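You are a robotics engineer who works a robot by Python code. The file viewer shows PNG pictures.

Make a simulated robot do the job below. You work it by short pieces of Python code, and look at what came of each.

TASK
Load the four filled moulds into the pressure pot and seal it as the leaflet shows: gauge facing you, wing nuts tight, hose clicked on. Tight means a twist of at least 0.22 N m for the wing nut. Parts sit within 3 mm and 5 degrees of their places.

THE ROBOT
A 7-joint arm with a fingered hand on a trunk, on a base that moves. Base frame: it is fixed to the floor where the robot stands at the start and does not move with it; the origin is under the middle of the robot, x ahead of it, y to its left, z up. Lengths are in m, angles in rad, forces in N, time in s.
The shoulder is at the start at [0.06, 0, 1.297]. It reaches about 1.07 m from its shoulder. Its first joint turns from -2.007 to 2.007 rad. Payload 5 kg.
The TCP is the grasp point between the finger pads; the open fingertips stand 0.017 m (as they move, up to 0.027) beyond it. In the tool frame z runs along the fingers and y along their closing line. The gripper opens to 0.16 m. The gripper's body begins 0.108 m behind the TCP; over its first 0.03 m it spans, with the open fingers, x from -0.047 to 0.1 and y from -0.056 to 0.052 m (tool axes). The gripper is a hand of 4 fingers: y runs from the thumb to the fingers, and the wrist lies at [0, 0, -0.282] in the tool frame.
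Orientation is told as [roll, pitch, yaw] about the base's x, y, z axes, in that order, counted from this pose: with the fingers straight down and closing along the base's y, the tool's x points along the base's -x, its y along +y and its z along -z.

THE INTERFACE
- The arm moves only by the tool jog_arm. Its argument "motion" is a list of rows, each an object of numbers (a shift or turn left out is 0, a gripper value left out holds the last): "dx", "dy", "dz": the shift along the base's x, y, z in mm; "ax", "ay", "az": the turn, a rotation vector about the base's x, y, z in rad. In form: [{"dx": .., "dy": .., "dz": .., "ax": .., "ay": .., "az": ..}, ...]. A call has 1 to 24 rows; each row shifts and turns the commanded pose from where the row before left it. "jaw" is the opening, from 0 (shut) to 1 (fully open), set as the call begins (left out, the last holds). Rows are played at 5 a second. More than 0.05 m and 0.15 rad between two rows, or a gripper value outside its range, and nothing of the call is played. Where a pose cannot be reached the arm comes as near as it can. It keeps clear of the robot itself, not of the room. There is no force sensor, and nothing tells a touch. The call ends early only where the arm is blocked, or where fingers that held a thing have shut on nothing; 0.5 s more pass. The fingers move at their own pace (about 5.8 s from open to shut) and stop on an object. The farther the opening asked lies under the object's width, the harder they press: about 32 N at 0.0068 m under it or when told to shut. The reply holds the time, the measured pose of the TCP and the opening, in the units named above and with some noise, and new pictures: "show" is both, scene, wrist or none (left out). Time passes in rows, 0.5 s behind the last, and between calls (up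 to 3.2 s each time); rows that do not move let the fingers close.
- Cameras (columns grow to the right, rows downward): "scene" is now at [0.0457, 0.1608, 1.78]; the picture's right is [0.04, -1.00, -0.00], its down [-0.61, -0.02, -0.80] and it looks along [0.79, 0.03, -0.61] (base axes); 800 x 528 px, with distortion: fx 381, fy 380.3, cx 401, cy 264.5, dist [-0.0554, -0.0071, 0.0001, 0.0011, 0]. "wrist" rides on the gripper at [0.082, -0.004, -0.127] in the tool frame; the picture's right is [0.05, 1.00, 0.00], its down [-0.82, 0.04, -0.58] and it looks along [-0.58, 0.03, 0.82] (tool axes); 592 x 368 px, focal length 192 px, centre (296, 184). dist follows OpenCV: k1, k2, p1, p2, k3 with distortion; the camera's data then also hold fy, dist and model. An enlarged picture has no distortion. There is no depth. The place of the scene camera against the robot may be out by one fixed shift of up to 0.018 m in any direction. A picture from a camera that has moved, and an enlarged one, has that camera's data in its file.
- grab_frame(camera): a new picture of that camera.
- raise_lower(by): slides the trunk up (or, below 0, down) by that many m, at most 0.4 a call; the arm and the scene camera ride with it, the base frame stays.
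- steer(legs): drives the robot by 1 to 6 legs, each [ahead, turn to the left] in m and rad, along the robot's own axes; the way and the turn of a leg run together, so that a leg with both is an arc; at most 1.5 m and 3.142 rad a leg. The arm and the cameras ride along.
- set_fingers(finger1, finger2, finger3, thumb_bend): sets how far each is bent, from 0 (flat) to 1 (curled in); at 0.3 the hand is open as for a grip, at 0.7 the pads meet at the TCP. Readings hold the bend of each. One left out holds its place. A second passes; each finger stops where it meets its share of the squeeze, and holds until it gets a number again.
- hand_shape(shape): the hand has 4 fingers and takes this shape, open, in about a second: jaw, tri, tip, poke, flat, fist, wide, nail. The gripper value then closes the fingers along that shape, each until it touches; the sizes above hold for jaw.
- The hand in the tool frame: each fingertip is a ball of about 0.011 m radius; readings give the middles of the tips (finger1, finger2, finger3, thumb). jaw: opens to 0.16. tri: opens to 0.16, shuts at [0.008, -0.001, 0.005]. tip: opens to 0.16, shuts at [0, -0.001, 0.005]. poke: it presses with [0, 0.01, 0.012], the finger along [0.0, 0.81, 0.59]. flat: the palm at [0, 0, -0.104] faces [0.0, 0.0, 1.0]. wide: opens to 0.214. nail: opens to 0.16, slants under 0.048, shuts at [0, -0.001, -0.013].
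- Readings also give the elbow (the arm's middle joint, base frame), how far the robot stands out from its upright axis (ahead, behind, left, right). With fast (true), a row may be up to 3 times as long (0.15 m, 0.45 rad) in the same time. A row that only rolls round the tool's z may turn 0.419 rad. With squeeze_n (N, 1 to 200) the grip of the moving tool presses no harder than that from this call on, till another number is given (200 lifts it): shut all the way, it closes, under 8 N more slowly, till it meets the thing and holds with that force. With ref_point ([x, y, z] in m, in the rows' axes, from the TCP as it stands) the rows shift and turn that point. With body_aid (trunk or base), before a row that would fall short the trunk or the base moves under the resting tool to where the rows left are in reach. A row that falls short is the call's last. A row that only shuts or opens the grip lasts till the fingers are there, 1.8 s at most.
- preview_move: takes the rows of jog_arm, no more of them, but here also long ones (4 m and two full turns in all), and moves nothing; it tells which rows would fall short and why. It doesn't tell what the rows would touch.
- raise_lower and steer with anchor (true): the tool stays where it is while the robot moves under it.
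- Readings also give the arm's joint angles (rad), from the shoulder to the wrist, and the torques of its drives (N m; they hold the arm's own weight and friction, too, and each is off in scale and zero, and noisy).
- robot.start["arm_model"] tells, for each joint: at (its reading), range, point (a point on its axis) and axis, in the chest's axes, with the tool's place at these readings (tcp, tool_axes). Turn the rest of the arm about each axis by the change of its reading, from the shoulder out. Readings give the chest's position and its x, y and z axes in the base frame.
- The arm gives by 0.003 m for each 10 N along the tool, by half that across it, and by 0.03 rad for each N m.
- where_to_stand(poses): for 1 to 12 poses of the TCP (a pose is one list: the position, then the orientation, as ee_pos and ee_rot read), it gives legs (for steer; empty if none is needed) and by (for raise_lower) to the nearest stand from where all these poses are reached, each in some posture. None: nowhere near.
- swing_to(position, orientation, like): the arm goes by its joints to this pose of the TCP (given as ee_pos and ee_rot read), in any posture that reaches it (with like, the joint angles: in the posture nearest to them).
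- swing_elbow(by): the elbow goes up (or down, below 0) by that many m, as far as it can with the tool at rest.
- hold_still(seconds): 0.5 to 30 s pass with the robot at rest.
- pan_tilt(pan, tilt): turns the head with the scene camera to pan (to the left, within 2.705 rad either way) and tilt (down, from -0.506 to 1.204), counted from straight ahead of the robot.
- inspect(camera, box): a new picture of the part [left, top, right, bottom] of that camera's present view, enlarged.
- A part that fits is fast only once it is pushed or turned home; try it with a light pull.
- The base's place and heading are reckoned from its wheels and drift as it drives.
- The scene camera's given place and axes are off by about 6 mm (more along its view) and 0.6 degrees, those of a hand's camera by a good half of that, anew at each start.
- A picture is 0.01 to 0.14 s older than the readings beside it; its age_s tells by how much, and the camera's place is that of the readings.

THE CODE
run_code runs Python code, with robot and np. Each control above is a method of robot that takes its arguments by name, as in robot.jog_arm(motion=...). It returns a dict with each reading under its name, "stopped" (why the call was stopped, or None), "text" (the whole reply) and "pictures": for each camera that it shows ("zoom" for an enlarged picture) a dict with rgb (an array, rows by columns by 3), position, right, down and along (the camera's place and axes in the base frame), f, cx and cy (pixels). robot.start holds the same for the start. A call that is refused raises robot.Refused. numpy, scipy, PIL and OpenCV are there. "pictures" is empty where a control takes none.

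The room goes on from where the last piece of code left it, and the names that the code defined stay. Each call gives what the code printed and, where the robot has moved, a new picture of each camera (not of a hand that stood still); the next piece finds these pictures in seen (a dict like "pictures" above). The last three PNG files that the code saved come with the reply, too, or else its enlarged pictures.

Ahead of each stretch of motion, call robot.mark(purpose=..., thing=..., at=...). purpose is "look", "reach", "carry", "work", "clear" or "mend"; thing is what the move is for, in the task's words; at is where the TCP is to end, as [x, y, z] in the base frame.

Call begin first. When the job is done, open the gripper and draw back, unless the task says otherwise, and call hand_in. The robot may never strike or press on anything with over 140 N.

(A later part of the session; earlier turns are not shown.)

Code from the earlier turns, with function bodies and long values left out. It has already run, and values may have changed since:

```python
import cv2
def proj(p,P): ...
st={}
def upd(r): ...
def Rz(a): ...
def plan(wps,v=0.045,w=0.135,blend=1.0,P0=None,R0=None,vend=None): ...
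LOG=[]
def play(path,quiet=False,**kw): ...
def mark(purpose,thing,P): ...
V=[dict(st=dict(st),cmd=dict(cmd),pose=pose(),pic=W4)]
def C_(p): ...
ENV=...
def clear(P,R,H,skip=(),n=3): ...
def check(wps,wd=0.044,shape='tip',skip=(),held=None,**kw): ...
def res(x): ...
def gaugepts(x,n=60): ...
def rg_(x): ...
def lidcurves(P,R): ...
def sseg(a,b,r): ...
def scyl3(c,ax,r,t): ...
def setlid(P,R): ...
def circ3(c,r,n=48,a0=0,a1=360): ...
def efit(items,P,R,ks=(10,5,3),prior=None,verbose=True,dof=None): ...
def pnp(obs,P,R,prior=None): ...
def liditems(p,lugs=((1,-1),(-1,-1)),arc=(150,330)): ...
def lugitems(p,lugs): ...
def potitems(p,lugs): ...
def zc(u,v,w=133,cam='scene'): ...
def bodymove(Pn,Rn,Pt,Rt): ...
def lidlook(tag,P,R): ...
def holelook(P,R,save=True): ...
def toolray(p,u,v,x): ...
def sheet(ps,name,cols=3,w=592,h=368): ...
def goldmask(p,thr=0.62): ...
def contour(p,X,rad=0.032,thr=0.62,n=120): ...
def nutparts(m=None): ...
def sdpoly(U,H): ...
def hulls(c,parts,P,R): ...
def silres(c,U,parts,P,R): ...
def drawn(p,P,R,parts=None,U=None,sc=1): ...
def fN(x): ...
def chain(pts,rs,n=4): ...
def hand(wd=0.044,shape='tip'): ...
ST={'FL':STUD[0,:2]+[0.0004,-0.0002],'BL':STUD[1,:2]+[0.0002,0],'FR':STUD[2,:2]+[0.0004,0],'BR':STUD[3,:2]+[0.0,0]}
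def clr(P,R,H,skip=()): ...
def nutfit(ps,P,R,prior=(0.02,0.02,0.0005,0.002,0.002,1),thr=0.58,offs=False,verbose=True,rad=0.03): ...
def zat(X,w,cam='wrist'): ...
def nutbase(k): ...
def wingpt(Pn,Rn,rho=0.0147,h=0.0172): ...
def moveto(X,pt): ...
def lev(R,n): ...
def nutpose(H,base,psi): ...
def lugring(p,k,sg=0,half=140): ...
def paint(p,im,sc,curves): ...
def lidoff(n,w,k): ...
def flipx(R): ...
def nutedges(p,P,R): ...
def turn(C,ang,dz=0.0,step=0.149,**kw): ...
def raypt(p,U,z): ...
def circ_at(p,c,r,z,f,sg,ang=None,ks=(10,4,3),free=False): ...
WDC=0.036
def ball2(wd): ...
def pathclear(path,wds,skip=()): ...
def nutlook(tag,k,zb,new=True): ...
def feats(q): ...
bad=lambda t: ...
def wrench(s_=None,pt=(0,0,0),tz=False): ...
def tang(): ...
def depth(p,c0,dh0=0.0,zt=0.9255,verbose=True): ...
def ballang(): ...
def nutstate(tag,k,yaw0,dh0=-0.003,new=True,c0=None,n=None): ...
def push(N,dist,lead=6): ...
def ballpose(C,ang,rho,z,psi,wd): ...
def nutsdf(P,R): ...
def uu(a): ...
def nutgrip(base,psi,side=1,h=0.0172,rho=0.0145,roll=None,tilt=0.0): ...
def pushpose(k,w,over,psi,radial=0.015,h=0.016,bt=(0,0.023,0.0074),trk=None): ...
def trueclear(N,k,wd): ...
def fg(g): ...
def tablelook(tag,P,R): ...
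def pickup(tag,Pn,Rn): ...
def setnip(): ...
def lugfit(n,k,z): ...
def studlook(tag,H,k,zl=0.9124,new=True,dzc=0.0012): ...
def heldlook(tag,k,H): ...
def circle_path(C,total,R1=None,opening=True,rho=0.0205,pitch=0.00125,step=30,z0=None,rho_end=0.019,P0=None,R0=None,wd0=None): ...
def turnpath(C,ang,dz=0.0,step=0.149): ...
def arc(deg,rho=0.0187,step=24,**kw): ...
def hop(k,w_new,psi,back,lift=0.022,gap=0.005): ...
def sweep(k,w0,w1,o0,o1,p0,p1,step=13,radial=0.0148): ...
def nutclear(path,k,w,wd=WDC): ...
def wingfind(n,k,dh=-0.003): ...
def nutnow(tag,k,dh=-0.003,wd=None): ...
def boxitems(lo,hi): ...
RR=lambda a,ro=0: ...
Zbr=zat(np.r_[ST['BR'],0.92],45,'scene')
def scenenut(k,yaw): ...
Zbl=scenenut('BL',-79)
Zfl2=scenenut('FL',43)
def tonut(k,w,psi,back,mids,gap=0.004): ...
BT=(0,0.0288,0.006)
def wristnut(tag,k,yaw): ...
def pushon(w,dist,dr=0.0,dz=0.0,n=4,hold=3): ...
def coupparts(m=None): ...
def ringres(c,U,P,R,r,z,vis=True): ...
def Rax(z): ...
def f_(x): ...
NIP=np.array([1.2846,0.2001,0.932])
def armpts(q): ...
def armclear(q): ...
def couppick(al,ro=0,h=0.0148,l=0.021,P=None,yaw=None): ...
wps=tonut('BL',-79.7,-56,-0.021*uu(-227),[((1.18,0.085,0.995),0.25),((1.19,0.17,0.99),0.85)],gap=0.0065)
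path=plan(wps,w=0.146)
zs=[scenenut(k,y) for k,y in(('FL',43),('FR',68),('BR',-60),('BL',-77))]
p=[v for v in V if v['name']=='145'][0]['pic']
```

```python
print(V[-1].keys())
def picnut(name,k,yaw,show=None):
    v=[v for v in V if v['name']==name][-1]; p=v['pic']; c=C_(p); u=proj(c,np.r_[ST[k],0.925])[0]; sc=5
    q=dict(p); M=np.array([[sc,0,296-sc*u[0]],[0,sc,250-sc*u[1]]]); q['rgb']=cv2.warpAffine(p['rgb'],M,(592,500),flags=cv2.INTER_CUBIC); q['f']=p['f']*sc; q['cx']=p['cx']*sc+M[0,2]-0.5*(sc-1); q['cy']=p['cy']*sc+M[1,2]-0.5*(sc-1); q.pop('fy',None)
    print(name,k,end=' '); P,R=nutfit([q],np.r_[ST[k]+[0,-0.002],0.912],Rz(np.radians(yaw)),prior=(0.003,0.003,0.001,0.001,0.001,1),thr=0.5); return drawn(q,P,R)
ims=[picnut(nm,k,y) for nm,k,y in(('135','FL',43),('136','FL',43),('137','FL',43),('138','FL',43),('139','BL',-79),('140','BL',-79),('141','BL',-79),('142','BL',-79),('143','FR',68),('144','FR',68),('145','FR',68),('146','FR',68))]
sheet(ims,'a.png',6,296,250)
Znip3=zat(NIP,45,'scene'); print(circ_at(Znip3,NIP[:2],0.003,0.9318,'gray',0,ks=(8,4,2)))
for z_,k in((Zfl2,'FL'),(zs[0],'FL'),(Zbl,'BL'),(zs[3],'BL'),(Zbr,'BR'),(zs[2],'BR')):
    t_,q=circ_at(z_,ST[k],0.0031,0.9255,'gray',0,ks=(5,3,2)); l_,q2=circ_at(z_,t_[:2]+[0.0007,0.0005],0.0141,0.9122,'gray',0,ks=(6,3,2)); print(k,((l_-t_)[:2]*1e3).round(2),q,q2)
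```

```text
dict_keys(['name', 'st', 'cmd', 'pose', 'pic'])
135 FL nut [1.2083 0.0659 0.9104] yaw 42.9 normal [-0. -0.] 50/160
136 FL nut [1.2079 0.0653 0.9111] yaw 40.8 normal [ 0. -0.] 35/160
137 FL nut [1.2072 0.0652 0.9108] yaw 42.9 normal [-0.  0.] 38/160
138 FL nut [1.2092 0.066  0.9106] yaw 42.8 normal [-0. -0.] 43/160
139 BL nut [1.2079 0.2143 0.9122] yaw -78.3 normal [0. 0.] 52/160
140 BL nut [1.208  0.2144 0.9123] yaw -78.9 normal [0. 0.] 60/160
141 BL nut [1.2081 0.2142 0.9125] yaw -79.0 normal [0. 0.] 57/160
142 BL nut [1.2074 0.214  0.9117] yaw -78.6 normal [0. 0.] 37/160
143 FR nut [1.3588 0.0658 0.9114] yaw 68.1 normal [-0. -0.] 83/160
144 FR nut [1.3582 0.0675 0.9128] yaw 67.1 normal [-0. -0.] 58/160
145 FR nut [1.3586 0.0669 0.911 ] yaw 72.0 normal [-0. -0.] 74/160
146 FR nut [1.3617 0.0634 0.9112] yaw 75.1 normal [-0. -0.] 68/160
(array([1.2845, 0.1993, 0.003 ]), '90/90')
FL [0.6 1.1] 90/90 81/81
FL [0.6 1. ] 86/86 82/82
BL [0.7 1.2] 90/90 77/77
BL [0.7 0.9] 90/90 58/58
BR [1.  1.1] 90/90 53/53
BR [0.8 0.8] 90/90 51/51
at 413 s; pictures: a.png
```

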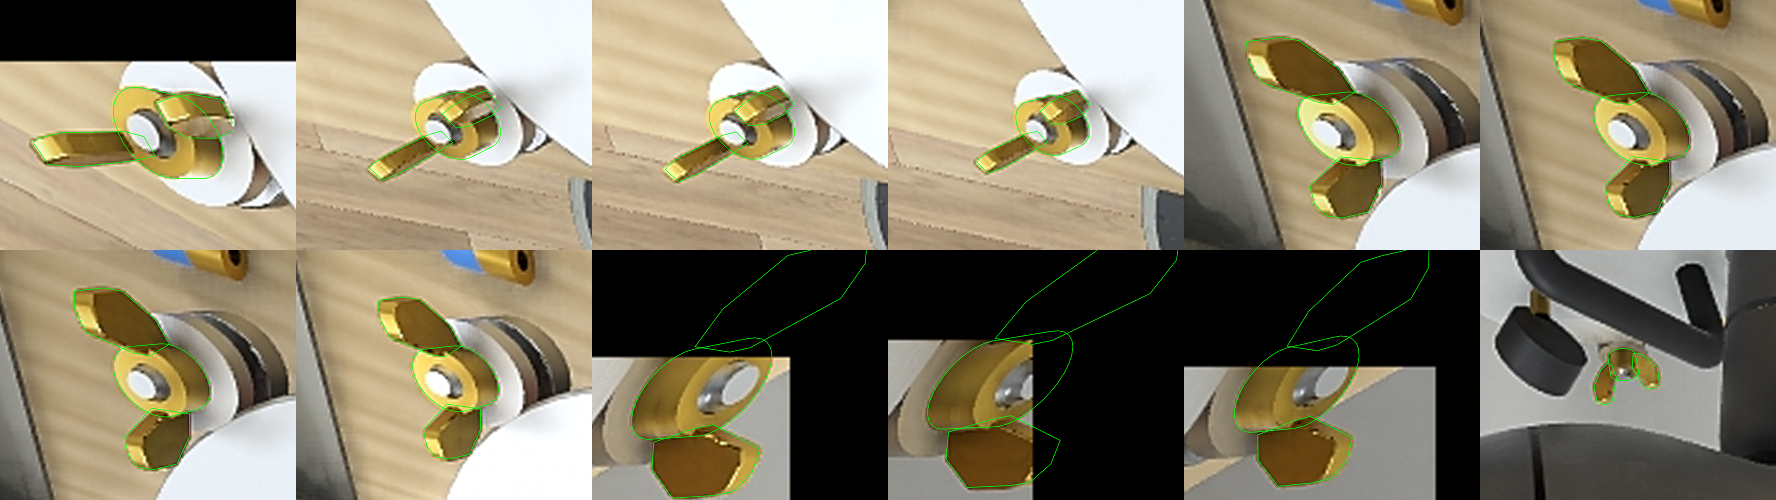

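```python
pushon(-76,0.012,dr=-0.0018,dz=0.0,n=3,hold=1)
N=nutnow('147','BL',-0.0032)
pushon(-78,0.006,dr=0.0,dz=-0.0005,n=2,hold=2)
N=nutnow('148','BL',-0.0032)
zs=[scenenut(k,y) for k,y in(('FL',43),('BR',-56))]
```

```text
t 414.7 stop None | cmd [1.193  0.1858 0.9359] fk-cmd [ 1.  -0.2  0.5] ee-cmd [ 1.6 -0.1 -0.2] rot err [ 0.002 -0.003 -0.005] w 0.0384
   q [0.016, 0.197, 0.122, 2.131, -0.29, 0.949, 0.817] tau [-4.21, -13.3, 0.95, -11.5, 1.17, 0.04, -0.09] chest z 1.0863 elbow [ 1.217 -0.127  1.459]
cam-derived minus cmd [ 0.6 -1.9 -1. ] [-0.0004 -0.0028 -0.0007] readings minus cmd [ 1.3 -0.2  0.1] [ 0.002  -0.0033 -0.0047]
hub 0.0081 60/60 79/79 stud 89/89 hub top over stud top -3.36 mm
nut [1.2105 0.215  0.9121] yaw -75.3 normal [-0.  0.] 47/160
ball h 0.0162 rho 0.0160 ang -45 radial 0.0138 behind 0.0082 F [-6.5  0.7 -1.2] twist 0.080 f2 [0.0, 0.0336, 0.0075] stud off [ 1.2 -2. ]
[(5, 'lid', 'f2'), (13, 'gasket', 'f2'), (18, 'pot', 'f2'), (23, 'nipple', 'f3'), (29, 'nutBR', 'f3')]
t 416.0 stop None | cmd [1.1871 0.1845 0.9354] fk-cmd [4.6 0.1 0.4] ee-cmd [ 6.9 -0.5 -0.3] rot err [ 0.001 -0.006 -0.01 ] w 0.0384
   q [0.009, 0.197, 0.122, 2.133, -0.293, 0.948, 0.833] tau [-8.43, -13.01, 4.93, -11.13, 2.8, 0.69, -0.23] chest z 1.0873 elbow [ 1.22  -0.128  1.458]
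cam-derived minus cmd [ 6.  -0.2 -0.6] [ 0.0012 -0.0058 -0.0074] readings minus cmd [ 5.8 -0.2  0. ] [ 0.0012 -0.0059 -0.0099]
hub 0.0081 62/62 74/74 stud 89/89 hub top over stud top -3.36 mm
nut [1.2105 0.2146 0.9121] yaw -75.7 normal [-0.  0.] 47/160
ball h 0.0168 rho 0.0159 ang -43 radial 0.0133 behind 0.0087 F [-14.9  -0.8  -0.8] twist 0.189 f2 [0.0002, 0.0351, 0.0065] stud off [ 1.1 -2.4]
[(5, 'lid', 'f2'), (13, 'gasket', 'f2'), (18, 'pot', 'f2'), (23, 'nipple', 'f3'), (30, 'nutBR', 'f3')]
nut [1.209  0.0688 0.912 ] yaw 43.4 normal [ 0. -0.] 29/160
nut [1.3571 0.2181 0.912 ] yaw -55.0 normal [-0. -0.] 127/160
at 416 s; pictures: scene, wrist, o.png
```

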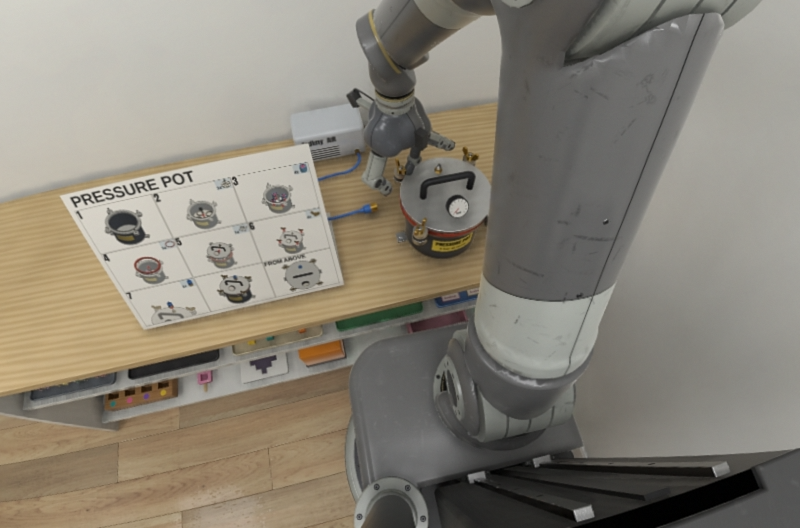

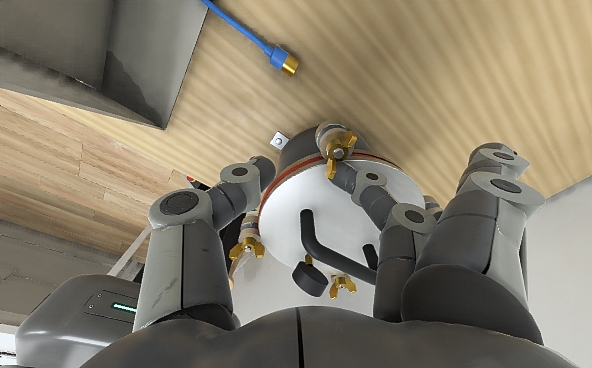

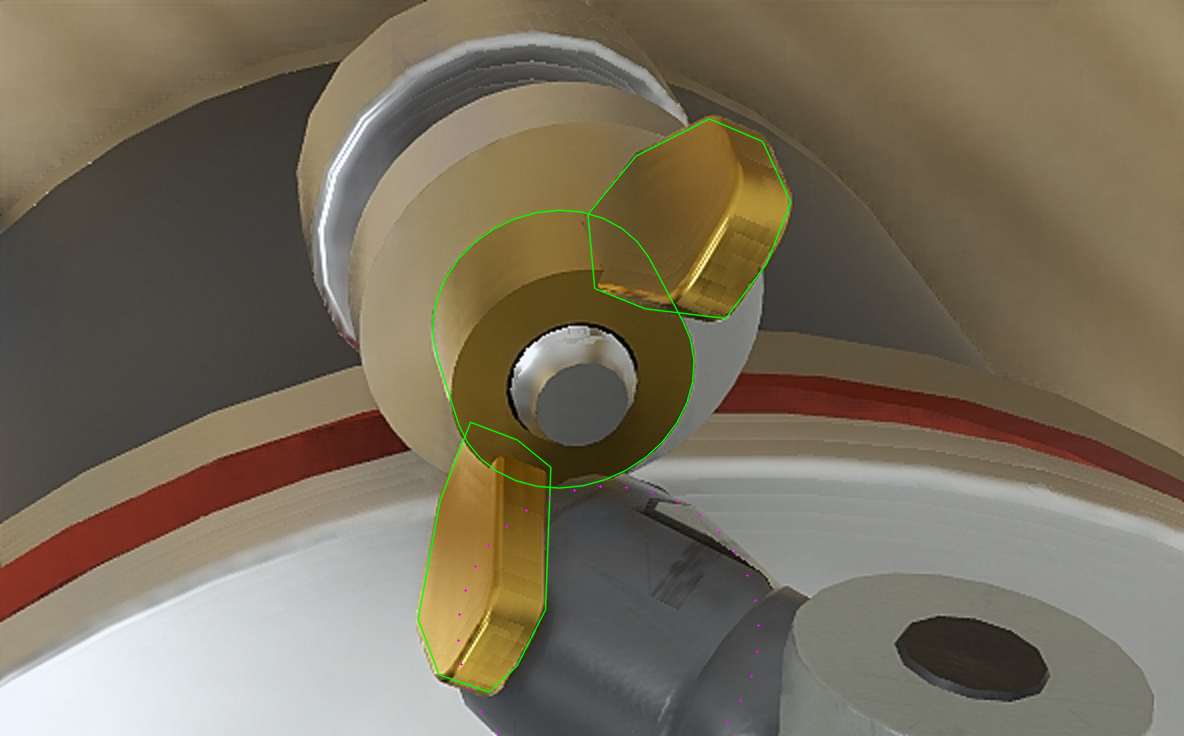

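```python
pushon(-78,0.005,dr=0.002,dz=0,n=2,hold=2)
N=nutnow('149','BL',-0.0032)
zs=[scenenut(k,y) for k,y in(('FL',43),('BR',-56))]
```

```text
t 417.3 stop None | cmd [1.1827 0.1815 0.9354] fk-cmd [7.9 3.6 0.7] ee-cmd [11.1  2.6 -0.6] rot err [ 0.007 -0.01  -0.013] w 0.0374
   q [0.003, 0.194, 0.122, 2.136, -0.298, 0.941, 0.848] tau [-12.65, -12.27, 9.33, -8.96, 4.76, 1.65, -0.24] chest z 1.0865 elbow [ 1.216 -0.128  1.458]
cam-derived minus cmd [11.7  2.2  0.1] [ 0.0047 -0.0105 -0.0117] readings minus cmd [9.5 3.1 0.1] [ 0.0071 -0.0095 -0.0133]
hub 0.0081 61/61 76/76 stud 90/90 hub top over stud top -3.36 mm
nut [1.2108 0.2143 0.9121] yaw -76.2 normal [0. 0.] 43/160
ball h 0.0165 rho 0.0154 ang -47 radial 0.0135 behind 0.0074 F [-24.3  -3.9  -1.9] twist 0.326 f2 [0.0001, 0.0338, 0.0073] stud off [ 1.4 -2.7]
[(5, 'lid', 'f2'), (13, 'gasket', 'f2'), (18, 'pot', 'f2'), (23, 'nipple', 'f3'), (31, 'nutBR', 'f3')]
nut [1.2081 0.0682 0.912 ] yaw 43.3 normal [-0. -0.] 28/160
nut [1.3562 0.2175 0.912 ] yaw -55.0 normal [-0. -0.] 126/160
at 417 s; pictures: scene, wrist, o.png
```

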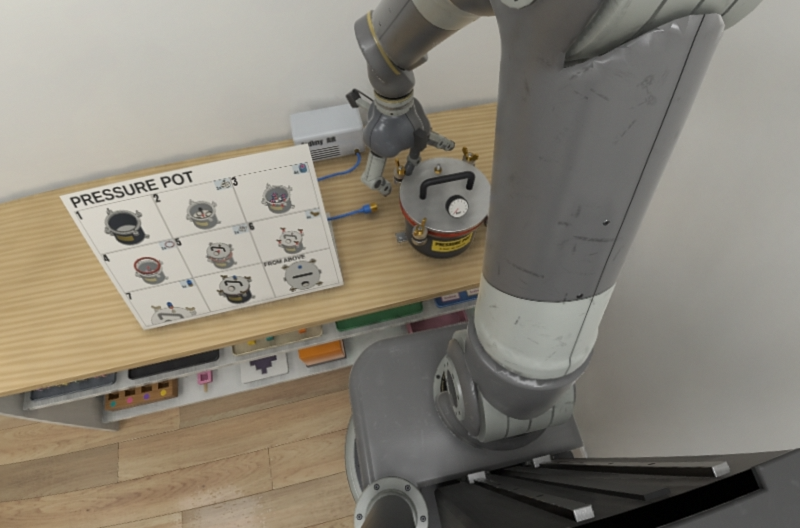

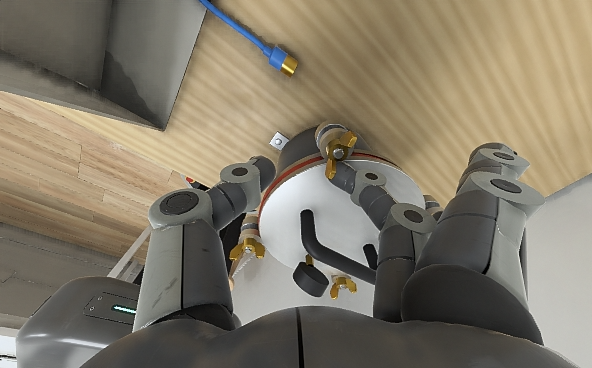

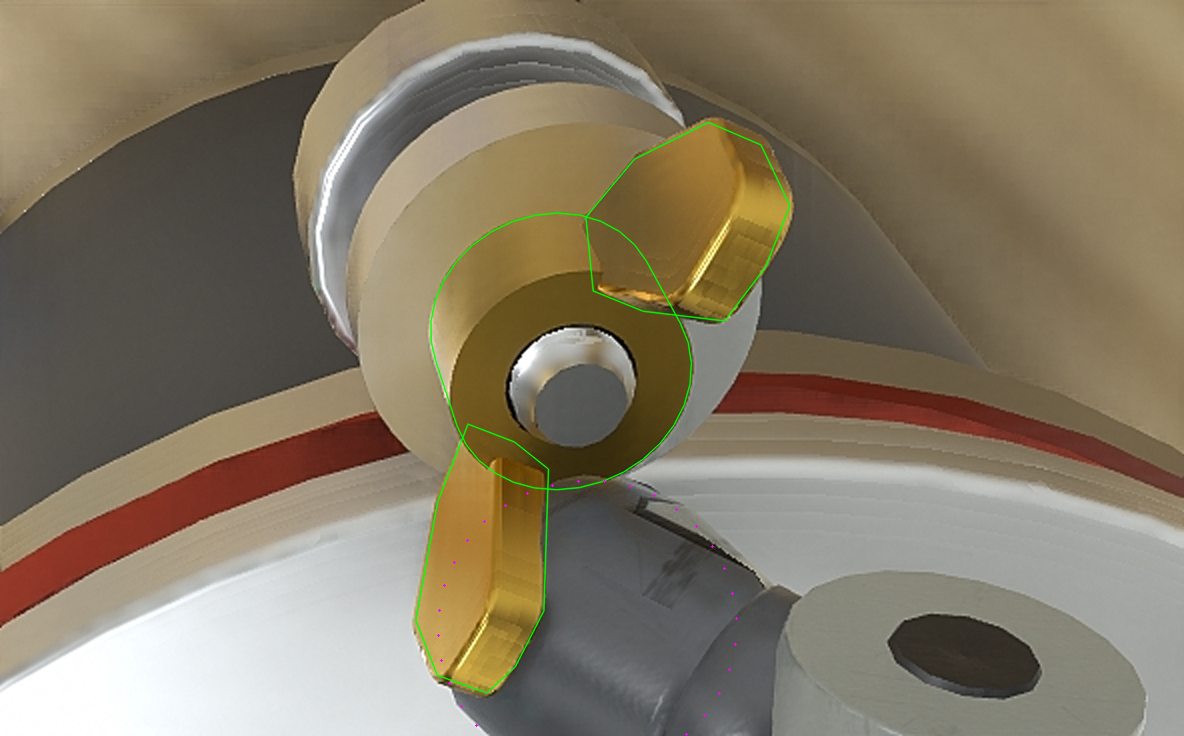

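```python
upd(robot.hold_still(seconds=2.0))
N=nutnow('150','BL',-0.0032)
zs=[scenenut(k,y) for k,y in(('FL',43),('BR',-56),('BL',-76))]
```

```text
cam-derived minus cmd [11.2  2.7 -1.9] [ 0.0045 -0.0087 -0.0106] readings minus cmd [ 9.5  3.8 -0.2] [ 0.007  -0.0095 -0.0107]
hub 0.0081 61/61 75/75 stud 90/90 hub top over stud top -3.28 mm
nut [1.2093 0.2144 0.9121] yaw -83.4 normal [-0.  0.] 46/160
ball h 0.0158 rho 0.0153 ang -53 radial 0.0132 behind 0.0078 F [-26.9  -7.    3.1] twist 0.371 f2 [0.0001, 0.0309, 0.0071] stud off [-0.1 -2.7]
[(5, 'lid', 'f2'), (12, 'gasket', 'f2'), (17, 'pot', 'f2'), (23, 'nipple', 'f3'), (29, 'nutBR', 'f3')]
nut [1.208 0.068 0.912] yaw 43.3 normal [ 0. -0.] 29/160
nut [1.3561 0.2173 0.912 ] yaw -55.1 normal [-0.  0.] 119/160
nut [1.2076 0.2168 0.912 ] yaw -83.6 normal [-0. -0.] 108/160
at 419 s; pictures: scene, wrist, o.png
```

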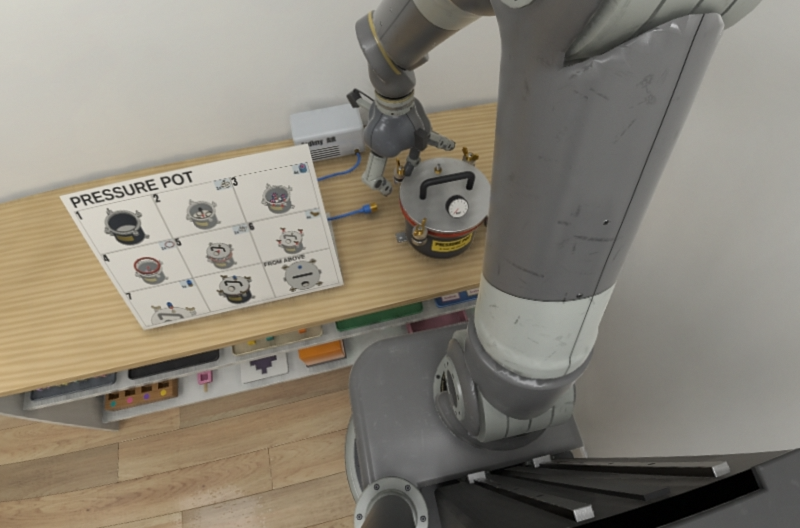

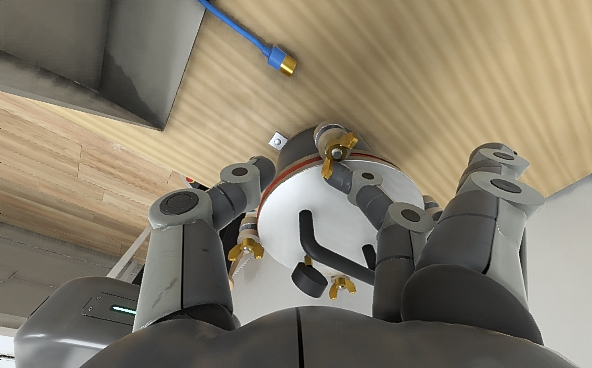

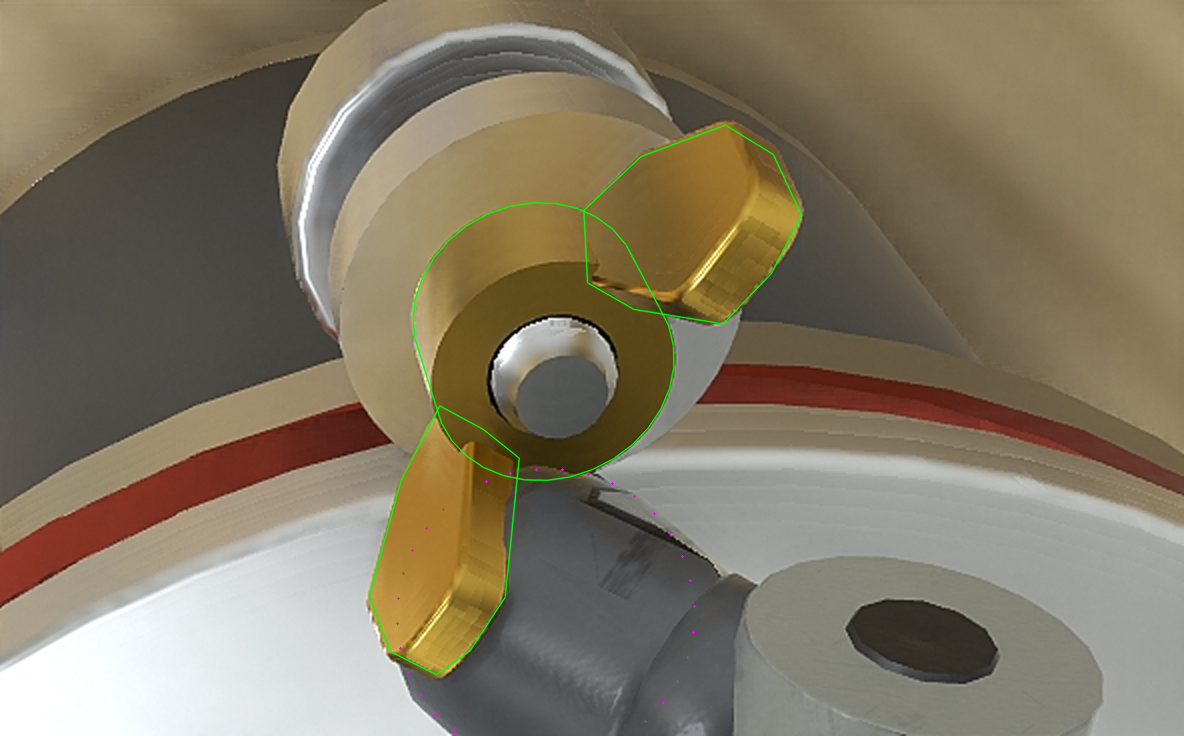

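```python
upd(robot.hold_still(seconds=2.0))
N=nutnow('151','BL',-0.0032)
zs=[scenenut(k,y) for k,y in(('FL',43),('BR',-56),('BL',-84))]
```

```text
cam-derived minus cmd [11.2  2.7 -1.9] [ 0.0046 -0.0088 -0.0107] readings minus cmd [ 9.5  3.8 -0.2] [ 0.007  -0.0095 -0.0107]
hub 0.0081 64/64 75/75 stud 89/89 hub top over stud top -3.28 mm
nut [1.2093 0.2144 0.9121] yaw -83.4 normal [-0.  0.] 47/160
ball h 0.0158 rho 0.0153 ang -53 radial 0.0132 behind 0.0078 F [-27.   -6.9   1.9] twist 0.372 f2 [0.0001, 0.0309, 0.0071] stud off [-0.1 -2.7]
[(5, 'lid', 'f2'), (12, 'gasket', 'f2'), (17, 'pot', 'f2'), (23, 'nipple', 'f3'), (29, 'nutBR', 'f3')]
nut [1.2081 0.068  0.912 ] yaw 43.4 normal [ 0. -0.] 29/160
nut [1.3562 0.2173 0.912 ] yaw -55.0 normal [-0.  0.] 121/160
nut [1.2076 0.2169 0.912 ] yaw -83.5 normal [-0.  0.] 105/160
at 421 s; pictures: scene, wrist, o.png
```

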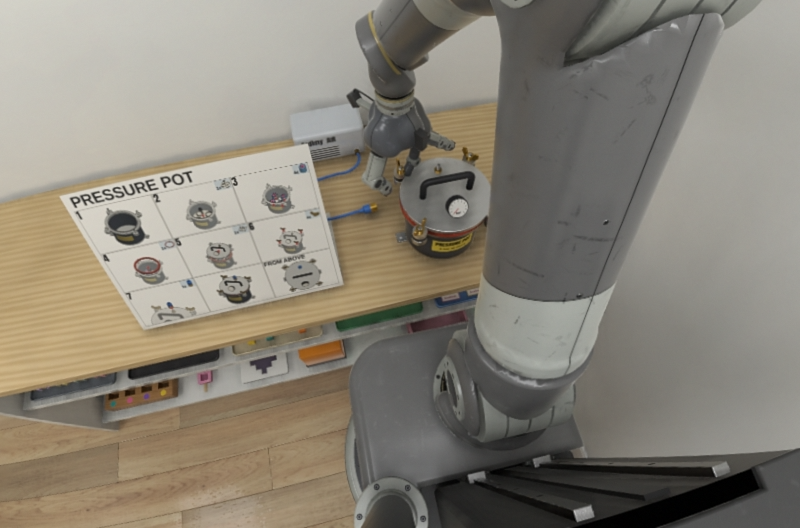

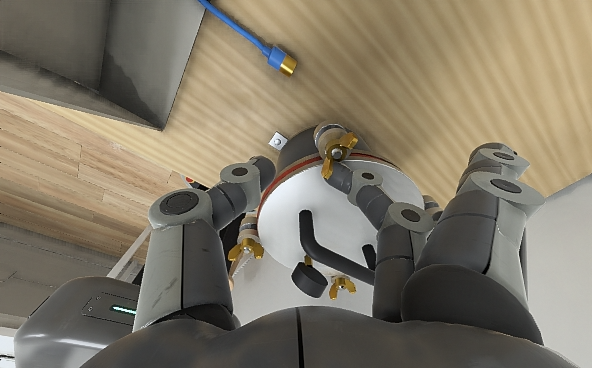

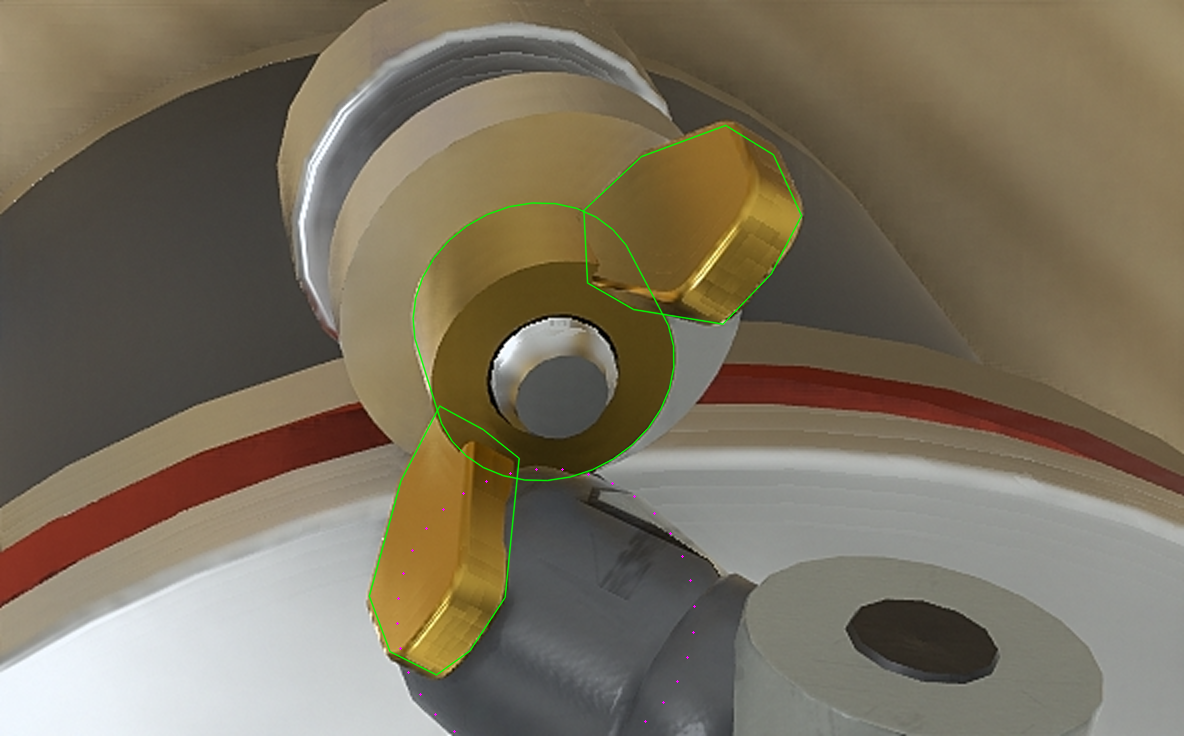

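```python
ENV['nutBL']=nutsdf(np.r_[ST['BL'],0.912],Rz(np.radians(-83.5))); ENV['nutBR']=nutsdf(np.r_[ST['BR'],0.912],Rz(np.radians(-55))); ENV['nutFR']=nutsdf(np.r_[ST['FR'],0.912],Rz(np.radians(72.5)))
TRK=np.array((0.0010,-0.0012,0.0015))
wps=tonut('BR',-55,-71,-0.0175*uu(-165),[((1.235,0.205,0.99),0.2),((1.32,0.212,0.99),0.8)],gap=0.006)
check(wps,WDC,'tip',skip=('nutBL','stBL','lid','gasket','pot'))
path=plan(wps)
mark('clear','wing nut',path[3][0]); play(path[:4],quiet=True); F=wrench()[0]; print(F.round(1),st['fingertips'][1]); assert np.linalg.norm(F[:2])<3
mark('mend','wing nut',path[-1][0]); play(path[4:])
OFFW=np.array((0.0,-0.002)); N=nutnow('152','BR',-0.0032)
zs=[scenenut(k,y) for k,y in(('FL',43),('FR',72),('BL',-84))]
```

```text
12 rows; clearance [(2, 'nutBR', 'f2', 11), (8, 'stBR', 'f2', 11), (18, 'nipple', 'f3', 0), (22, 'lid', 'f3', 0), (24, 'handle', 'th', 11), (30, 'gasket', 'f3', 0)]
   q end [ 0.34  0.28  0.1   2.02 -0.3   0.99  0.71  0.  ] min [-0.    0.16  0.1   1.98 -0.33  0.95  0.67  0.  ] max [ 0.34  0.28  0.12  2.14 -0.28  1.14  0.83  0.  ]
12 rows: every row is in reach
[ 1.  -0.2  0.1] [-0.0006, -0.0069, -0.0089]
t 424.9 stop None | cmd [1.3526 0.2023 0.9362] fk-cmd [-3.  -0.4 -0.4] ee-cmd [-2.9 -0.8 -0.4] rot err [0.005 0.001 0.002] w 0.036
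   q [0.216, 0.272, -0.04, 2.026, -0.243, 0.979, 0.667] tau [-2.02, -15.8, -2.26, -11.45, -0.05, -0.18, 0.23] chest z 1.0866 elbow [ 1.254 -0.106  1.447]
cam-derived minus cmd [-2.3 -2.4 -0.4] [0.0022 0.0023 0.0027] readings minus cmd [-2.9 -0.6 -0.4] [0.0046 0.0014 0.0016]
hub 0.0081 72/72 77/77 stud 90/90 hub top over stud top -3.20 mm
nut [1.3579 0.2146 0.9121] yaw -55.1 normal [-0. -0.] 78/160
ball h 0.0179 rho 0.0198 ang -13 radial 0.0147 behind 0.0133 F [-0.2  0.6 -0.3] twist -0.005 f2 [-0.0004, 0.0288, 0.0058] stud off [ 0.3 -2.4]
[(5, 'lid', 'th'), (17, 'gasket', 'th'), (19, 'nipple', 'th'), (19, 'pot', 'th'), (24, 'handle', 'th')]
nut [1.21   0.0685 0.912 ] yaw 43.3 normal [ 0. -0.] 30/160
nut [1.3582 0.0689 0.912 ] yaw 71.9 normal [-0. -0.] 67/160
nut [1.2096 0.2173 0.912 ] yaw -84.7 normal [-0. -0.] 126/160
at 425 s; pictures: scene, wrist, o.png
```

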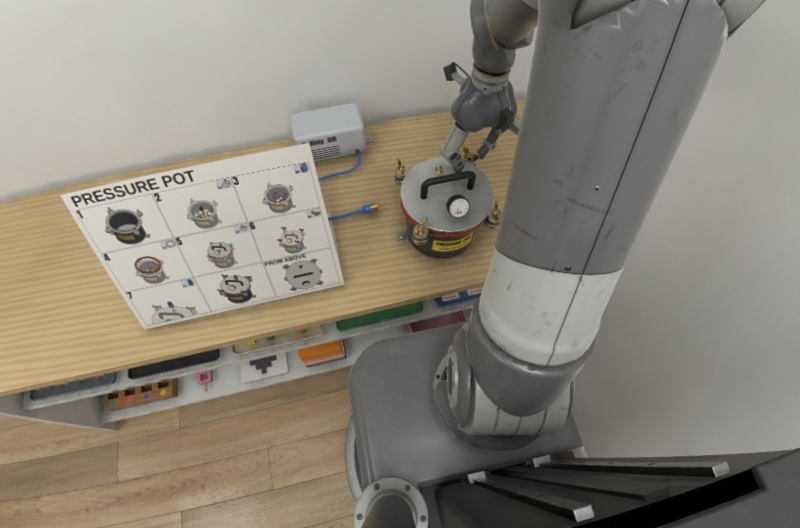

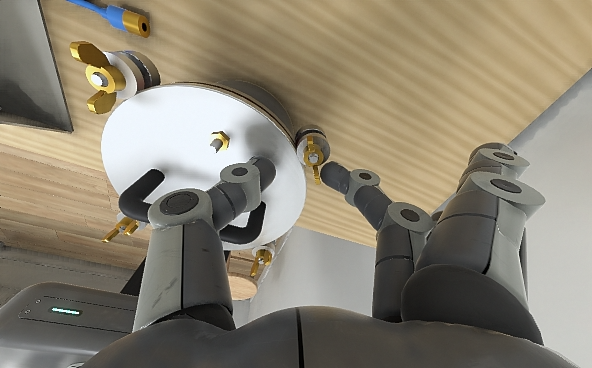

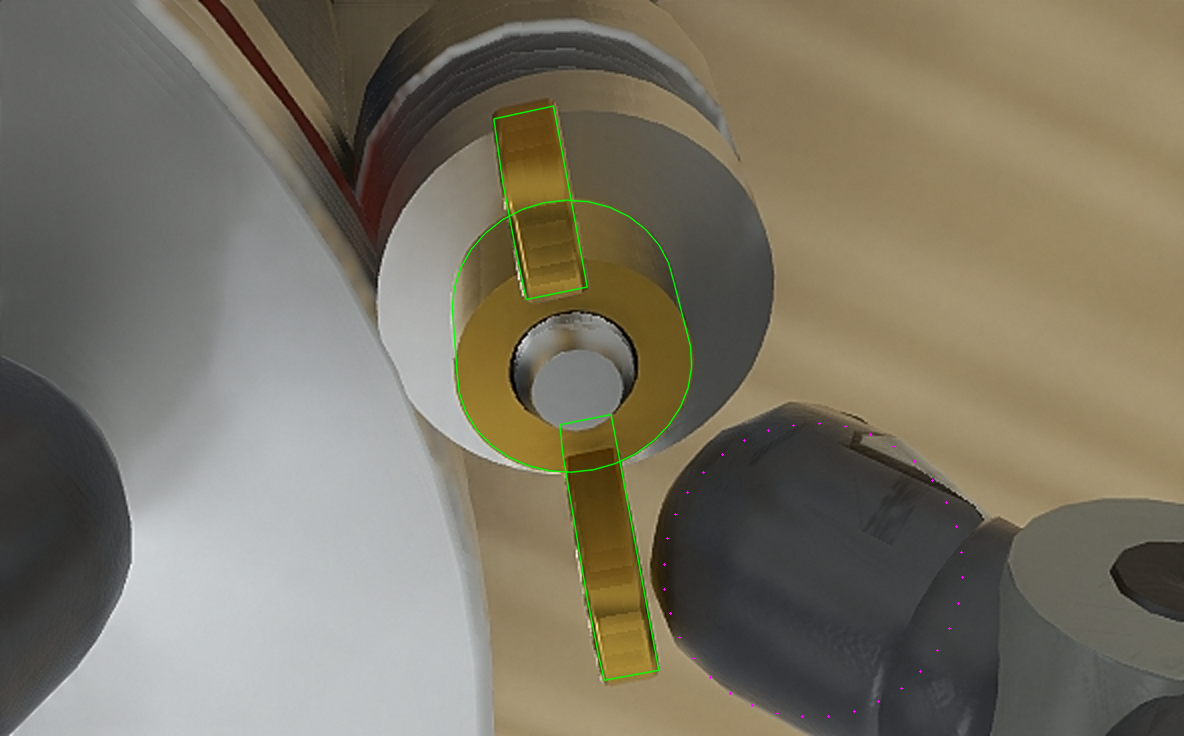

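```python
pushon(-57,0.0225,dr=0.001,dz=-0.001,n=5,hold=5)
N=nutnow('153','BR',-0.0033)
zs=[scenenut(k,y) for k,y in(('FL',43),('FR',72),('BL',-84))]
```

```text
t 427.3 stop None | cmd [1.3343 0.1892 0.9352] fk-cmd [5.2 3.9 2.2] ee-cmd [5.5 3.9 0.8] rot err [ 0.011 -0.009  0.012] w 0.0412
   q [0.197, 0.239, -0.037, 2.068, -0.25, 0.956, 0.695] tau [-7.28, -12.32, 3.18, -1.95, 2.63, 5.28, 0.3] chest z 1.087 elbow [ 1.248 -0.114  1.452]
cam-derived minus cmd [7.3 2.7 0.7] [ 0.0086 -0.0075  0.0152] readings minus cmd [5.4 3.9 1.5] [ 0.0111 -0.0088  0.0119]
hub 0.0081 62/62 77/77 stud 90/90 hub top over stud top -3.30 mm
nut [1.359  0.2139 0.912 ] yaw -55.7 normal [-0.  0.] 73/160
ball h 0.0181 rho 0.0185 ang -28 radial 0.0164 behind 0.0086 F [-17.  -14.1   0.2] twist 0.364 f2 [-0.0002, 0.0371, 0.0068] stud off [ 1.4 -3.1]
[(5, 'lid', 'th'), (12, 'nipple', 'th'), (16, 'handle', 'th'), (17, 'gasket', 'f2'), (23, 'pot', 'f2')]
nut [1.2089 0.068  0.912 ] yaw 43.5 normal [ 0. -0.] 30/160
nut [1.3573 0.0684 0.912 ] yaw 71.9 normal [-0. -0.] 70/160
nut [1.2084 0.217  0.912 ] yaw -84.6 normal [-0. -0.] 128/160
at 427 s; pictures: scene, wrist, o.png
```

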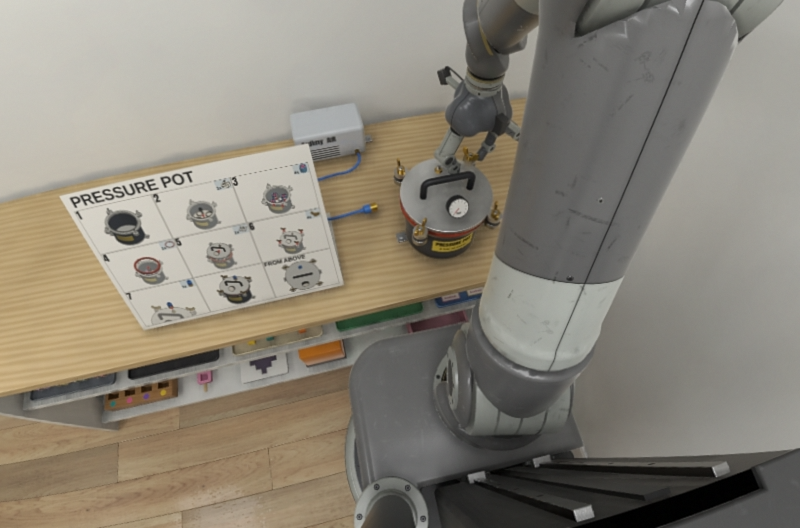

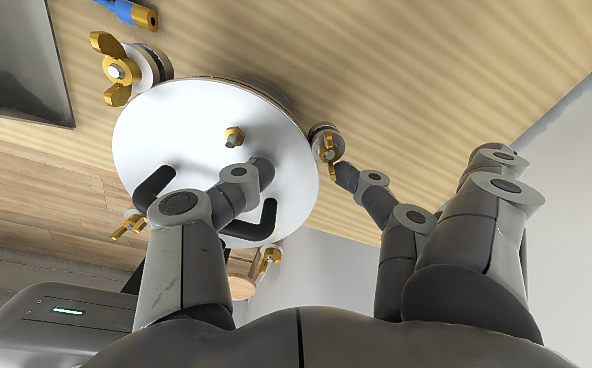

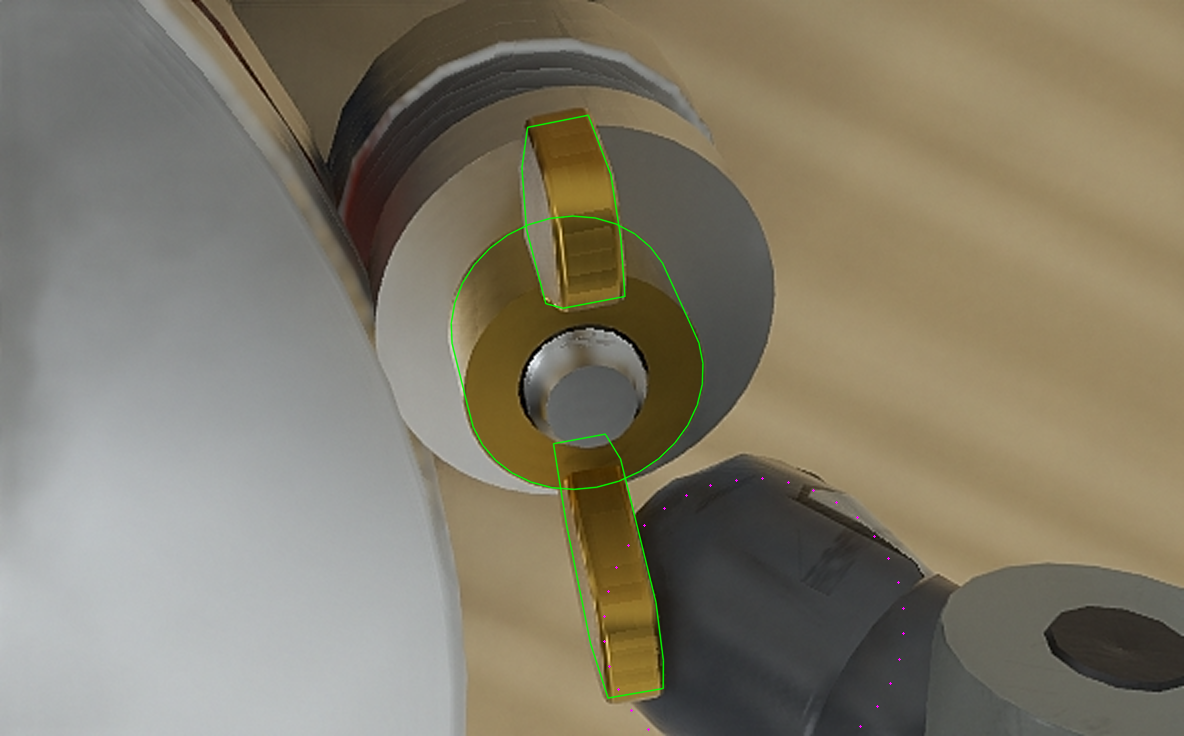

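```python
TRK=np.array((0.0012,-0.0008,-0.0003))
wps=tonut('FR',-108.1,-84,-0.016*uu(-147),[((1.365,0.17,0.995),0.2),((1.355,0.08,0.995),0.8)],gap=0.0065)
check(wps,0.04,'tip',skip=('nutBR','stBR','lid','gasket','pot')); print(clear(*pushpose('FR',-114,0.006,-84,bt=BT),hand(WDC,'tip'),('nutFR','stFR','gasket','pot'),3))
path=plan(wps)
mark('clear','wing nut',path[3][0]); play(path[:4],quiet=True,jaw=0.046/0.16); F=wrench()[0]; print(F.round(1),st['fingertips'][1]); assert np.linalg.norm(F[:2])<3
mark('mend','wing nut',path[-1][0]); play(path[4:],jaw=WDC/0.16)
OFFW=np.array((0.0005,-0.002)); N=nutnow('154','FR',-0.0032)
zs=[scenenut(k,y) for k,y in(('FL',43),('BL',-84))]
```

```text
12 rows; clearance [(6, 'nutFR', 'f2', 10), (9, 'stFR', 'f2', 11), (11, 'handle', 'th', 0), (12, 'nipple', 'th', 0), (18, 'gauge', 'th', 11), (42, 'rackin', 'th', 0)]
   q end [ 0.32 -0.06 -0.05  2.45 -0.24  0.88  0.83  0.  ] min [ 0.2  -0.11 -0.05  2.02 -0.3   0.88  0.64  0.  ] max [ 0.32  0.25 -0.04  2.45 -0.24  1.12  0.83  0.  ]
12 rows: every row is in reach
[(5, 'lid', 'f2'), (10, 'gauge', 'th'), (52, 'nutFR', 'f1')]
[ 0.5 -0.4  0.6] [-0.0001, 0.0098, -0.0013]
t 430.7 stop None | cmd [1.3405 0.0452 0.9344] fk-cmd [-1.1  0.8 -1.1] ee-cmd [-0.8  0.3 -1. ] rot err [-0.     0.004 -0.001] w 0.0372
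   q [0.258, -0.059, -0.106, 2.45, -0.234, 0.876, 0.833] tau [-1.59, -7.86, -2.79, -11.61, -0.22, -0.1, 0.1] chest z 1.0864 elbow [ 1.223 -0.227  1.473]
cam-derived minus cmd [-0.3  0.2 -2.5] [0.0002 0.0047 0.001 ] readings minus cmd [-1.   0.6 -1. ] [-0.0003  0.0045 -0.0013]
hub 0.0081 72/72 74/74 stud 89/89 hub top over stud top -2.76 mm
nut [1.3579 0.0674 0.9121] yaw 72.1 normal [0. 0.] 121/160
ball h 0.0140 rho 0.0207 ang -63 radial 0.0148 behind 0.0145 F [ 0.5 -0.   2.1] twist -0.007 f2 [0.0002, 0.0276, 0.0067] stud off [-0.1 -1.3]
[(4, 'lid', 'f2'), (13, 'gasket', 'th'), (16, 'gauge', 'th'), (19, 'pot', 'th'), (68, 'nutFL', 'th')]
nut [1.21   0.0684 0.912 ] yaw 43.6 normal [ 0. -0.] 29/160
nut [1.2096 0.2171 0.912 ] yaw -84.7 normal [-0. -0.] 129/160
at 431 s; pictures: scene, wrist, o.png
```

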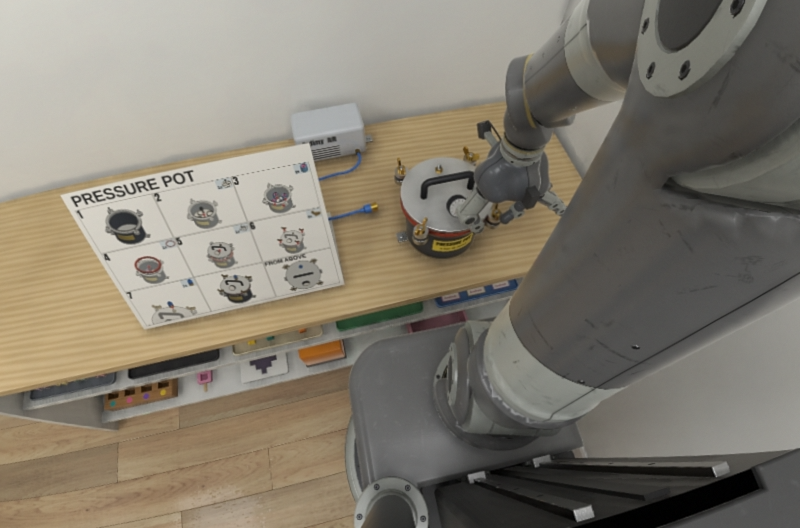

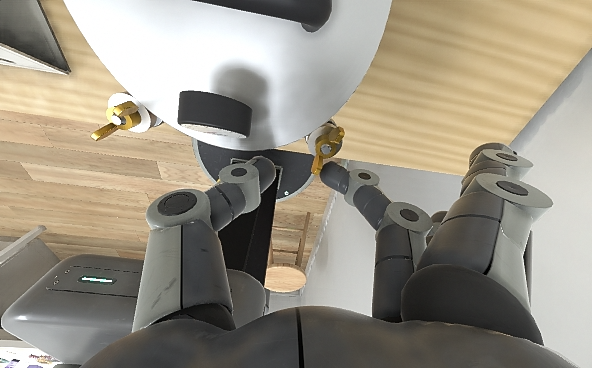

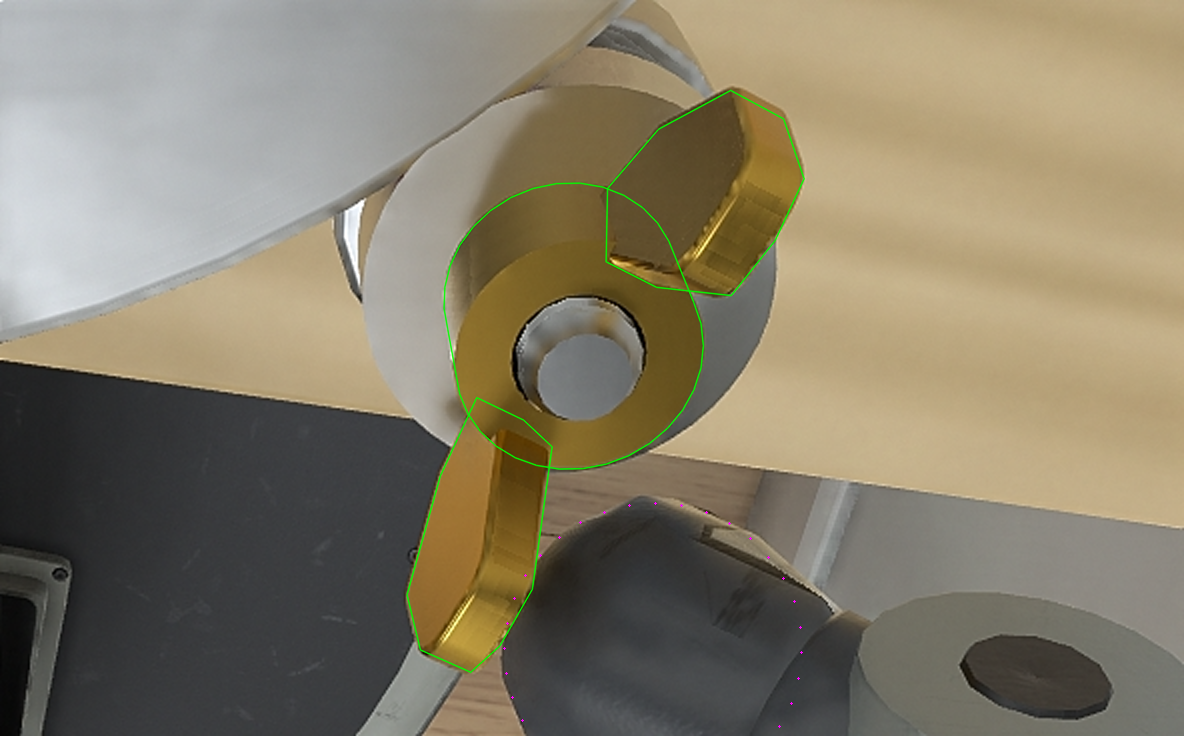

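```python
pushon(-110,0.0245,dr=0.0022,dz=0.0012,n=5,hold=5)
N=nutnow('155','FR',-0.0033)
zs=[scenenut(k,y) for k,y in(('FL',43),('BL',-84))]
```

```text
t 433.2 stop None | cmd [1.3167 0.0516 0.9356] fk-cmd [ 5.3 -2.9  0.8] ee-cmd [ 6.6 -4.2  0.6] rot err [-0.001 -0.012 -0.014] w 0.0415
   q [0.229, -0.079, -0.066, 2.461, -0.257, 0.881, 0.929] tau [-10.25, -6.43, 5.69, -11.65, 4.49, 0.27, -0.38] chest z 1.0868 elbow [ 1.222 -0.237  1.476]
cam-derived minus cmd [ 7.9 -6.3 -0.7] [-0.0026 -0.0106 -0.0128] readings minus cmd [ 5.9 -3.6  0.7] [-0.0014 -0.012  -0.0137]
hub 0.0081 63/63 73/73 stud 87/87 hub top over stud top -3.27 mm
nut [1.3581 0.0667 0.912 ] yaw 71.4 normal [0. 0.] 131/160
ball h 0.0163 rho 0.0169 ang -81 radial 0.0150 behind 0.0079 F [-22.4  11.7  -3.5] twist 0.366 f2 [-0.0006, 0.0375, 0.008] stud off [ 0.1 -2. ]
[(6, 'lid', 'th'), (10, 'gauge', 'th'), (13, 'gasket', 'th'), (20, 'pot', 'th'), (55, 'nutFL', 'th')]
nut [1.2083 0.0693 0.912 ] yaw 43.4 normal [ 0. -0.] 27/160
nut [1.2078 0.2178 0.912 ] yaw -84.6 normal [-0. -0.] 126/160
at 433 s; pictures: scene, wrist, o.png
```

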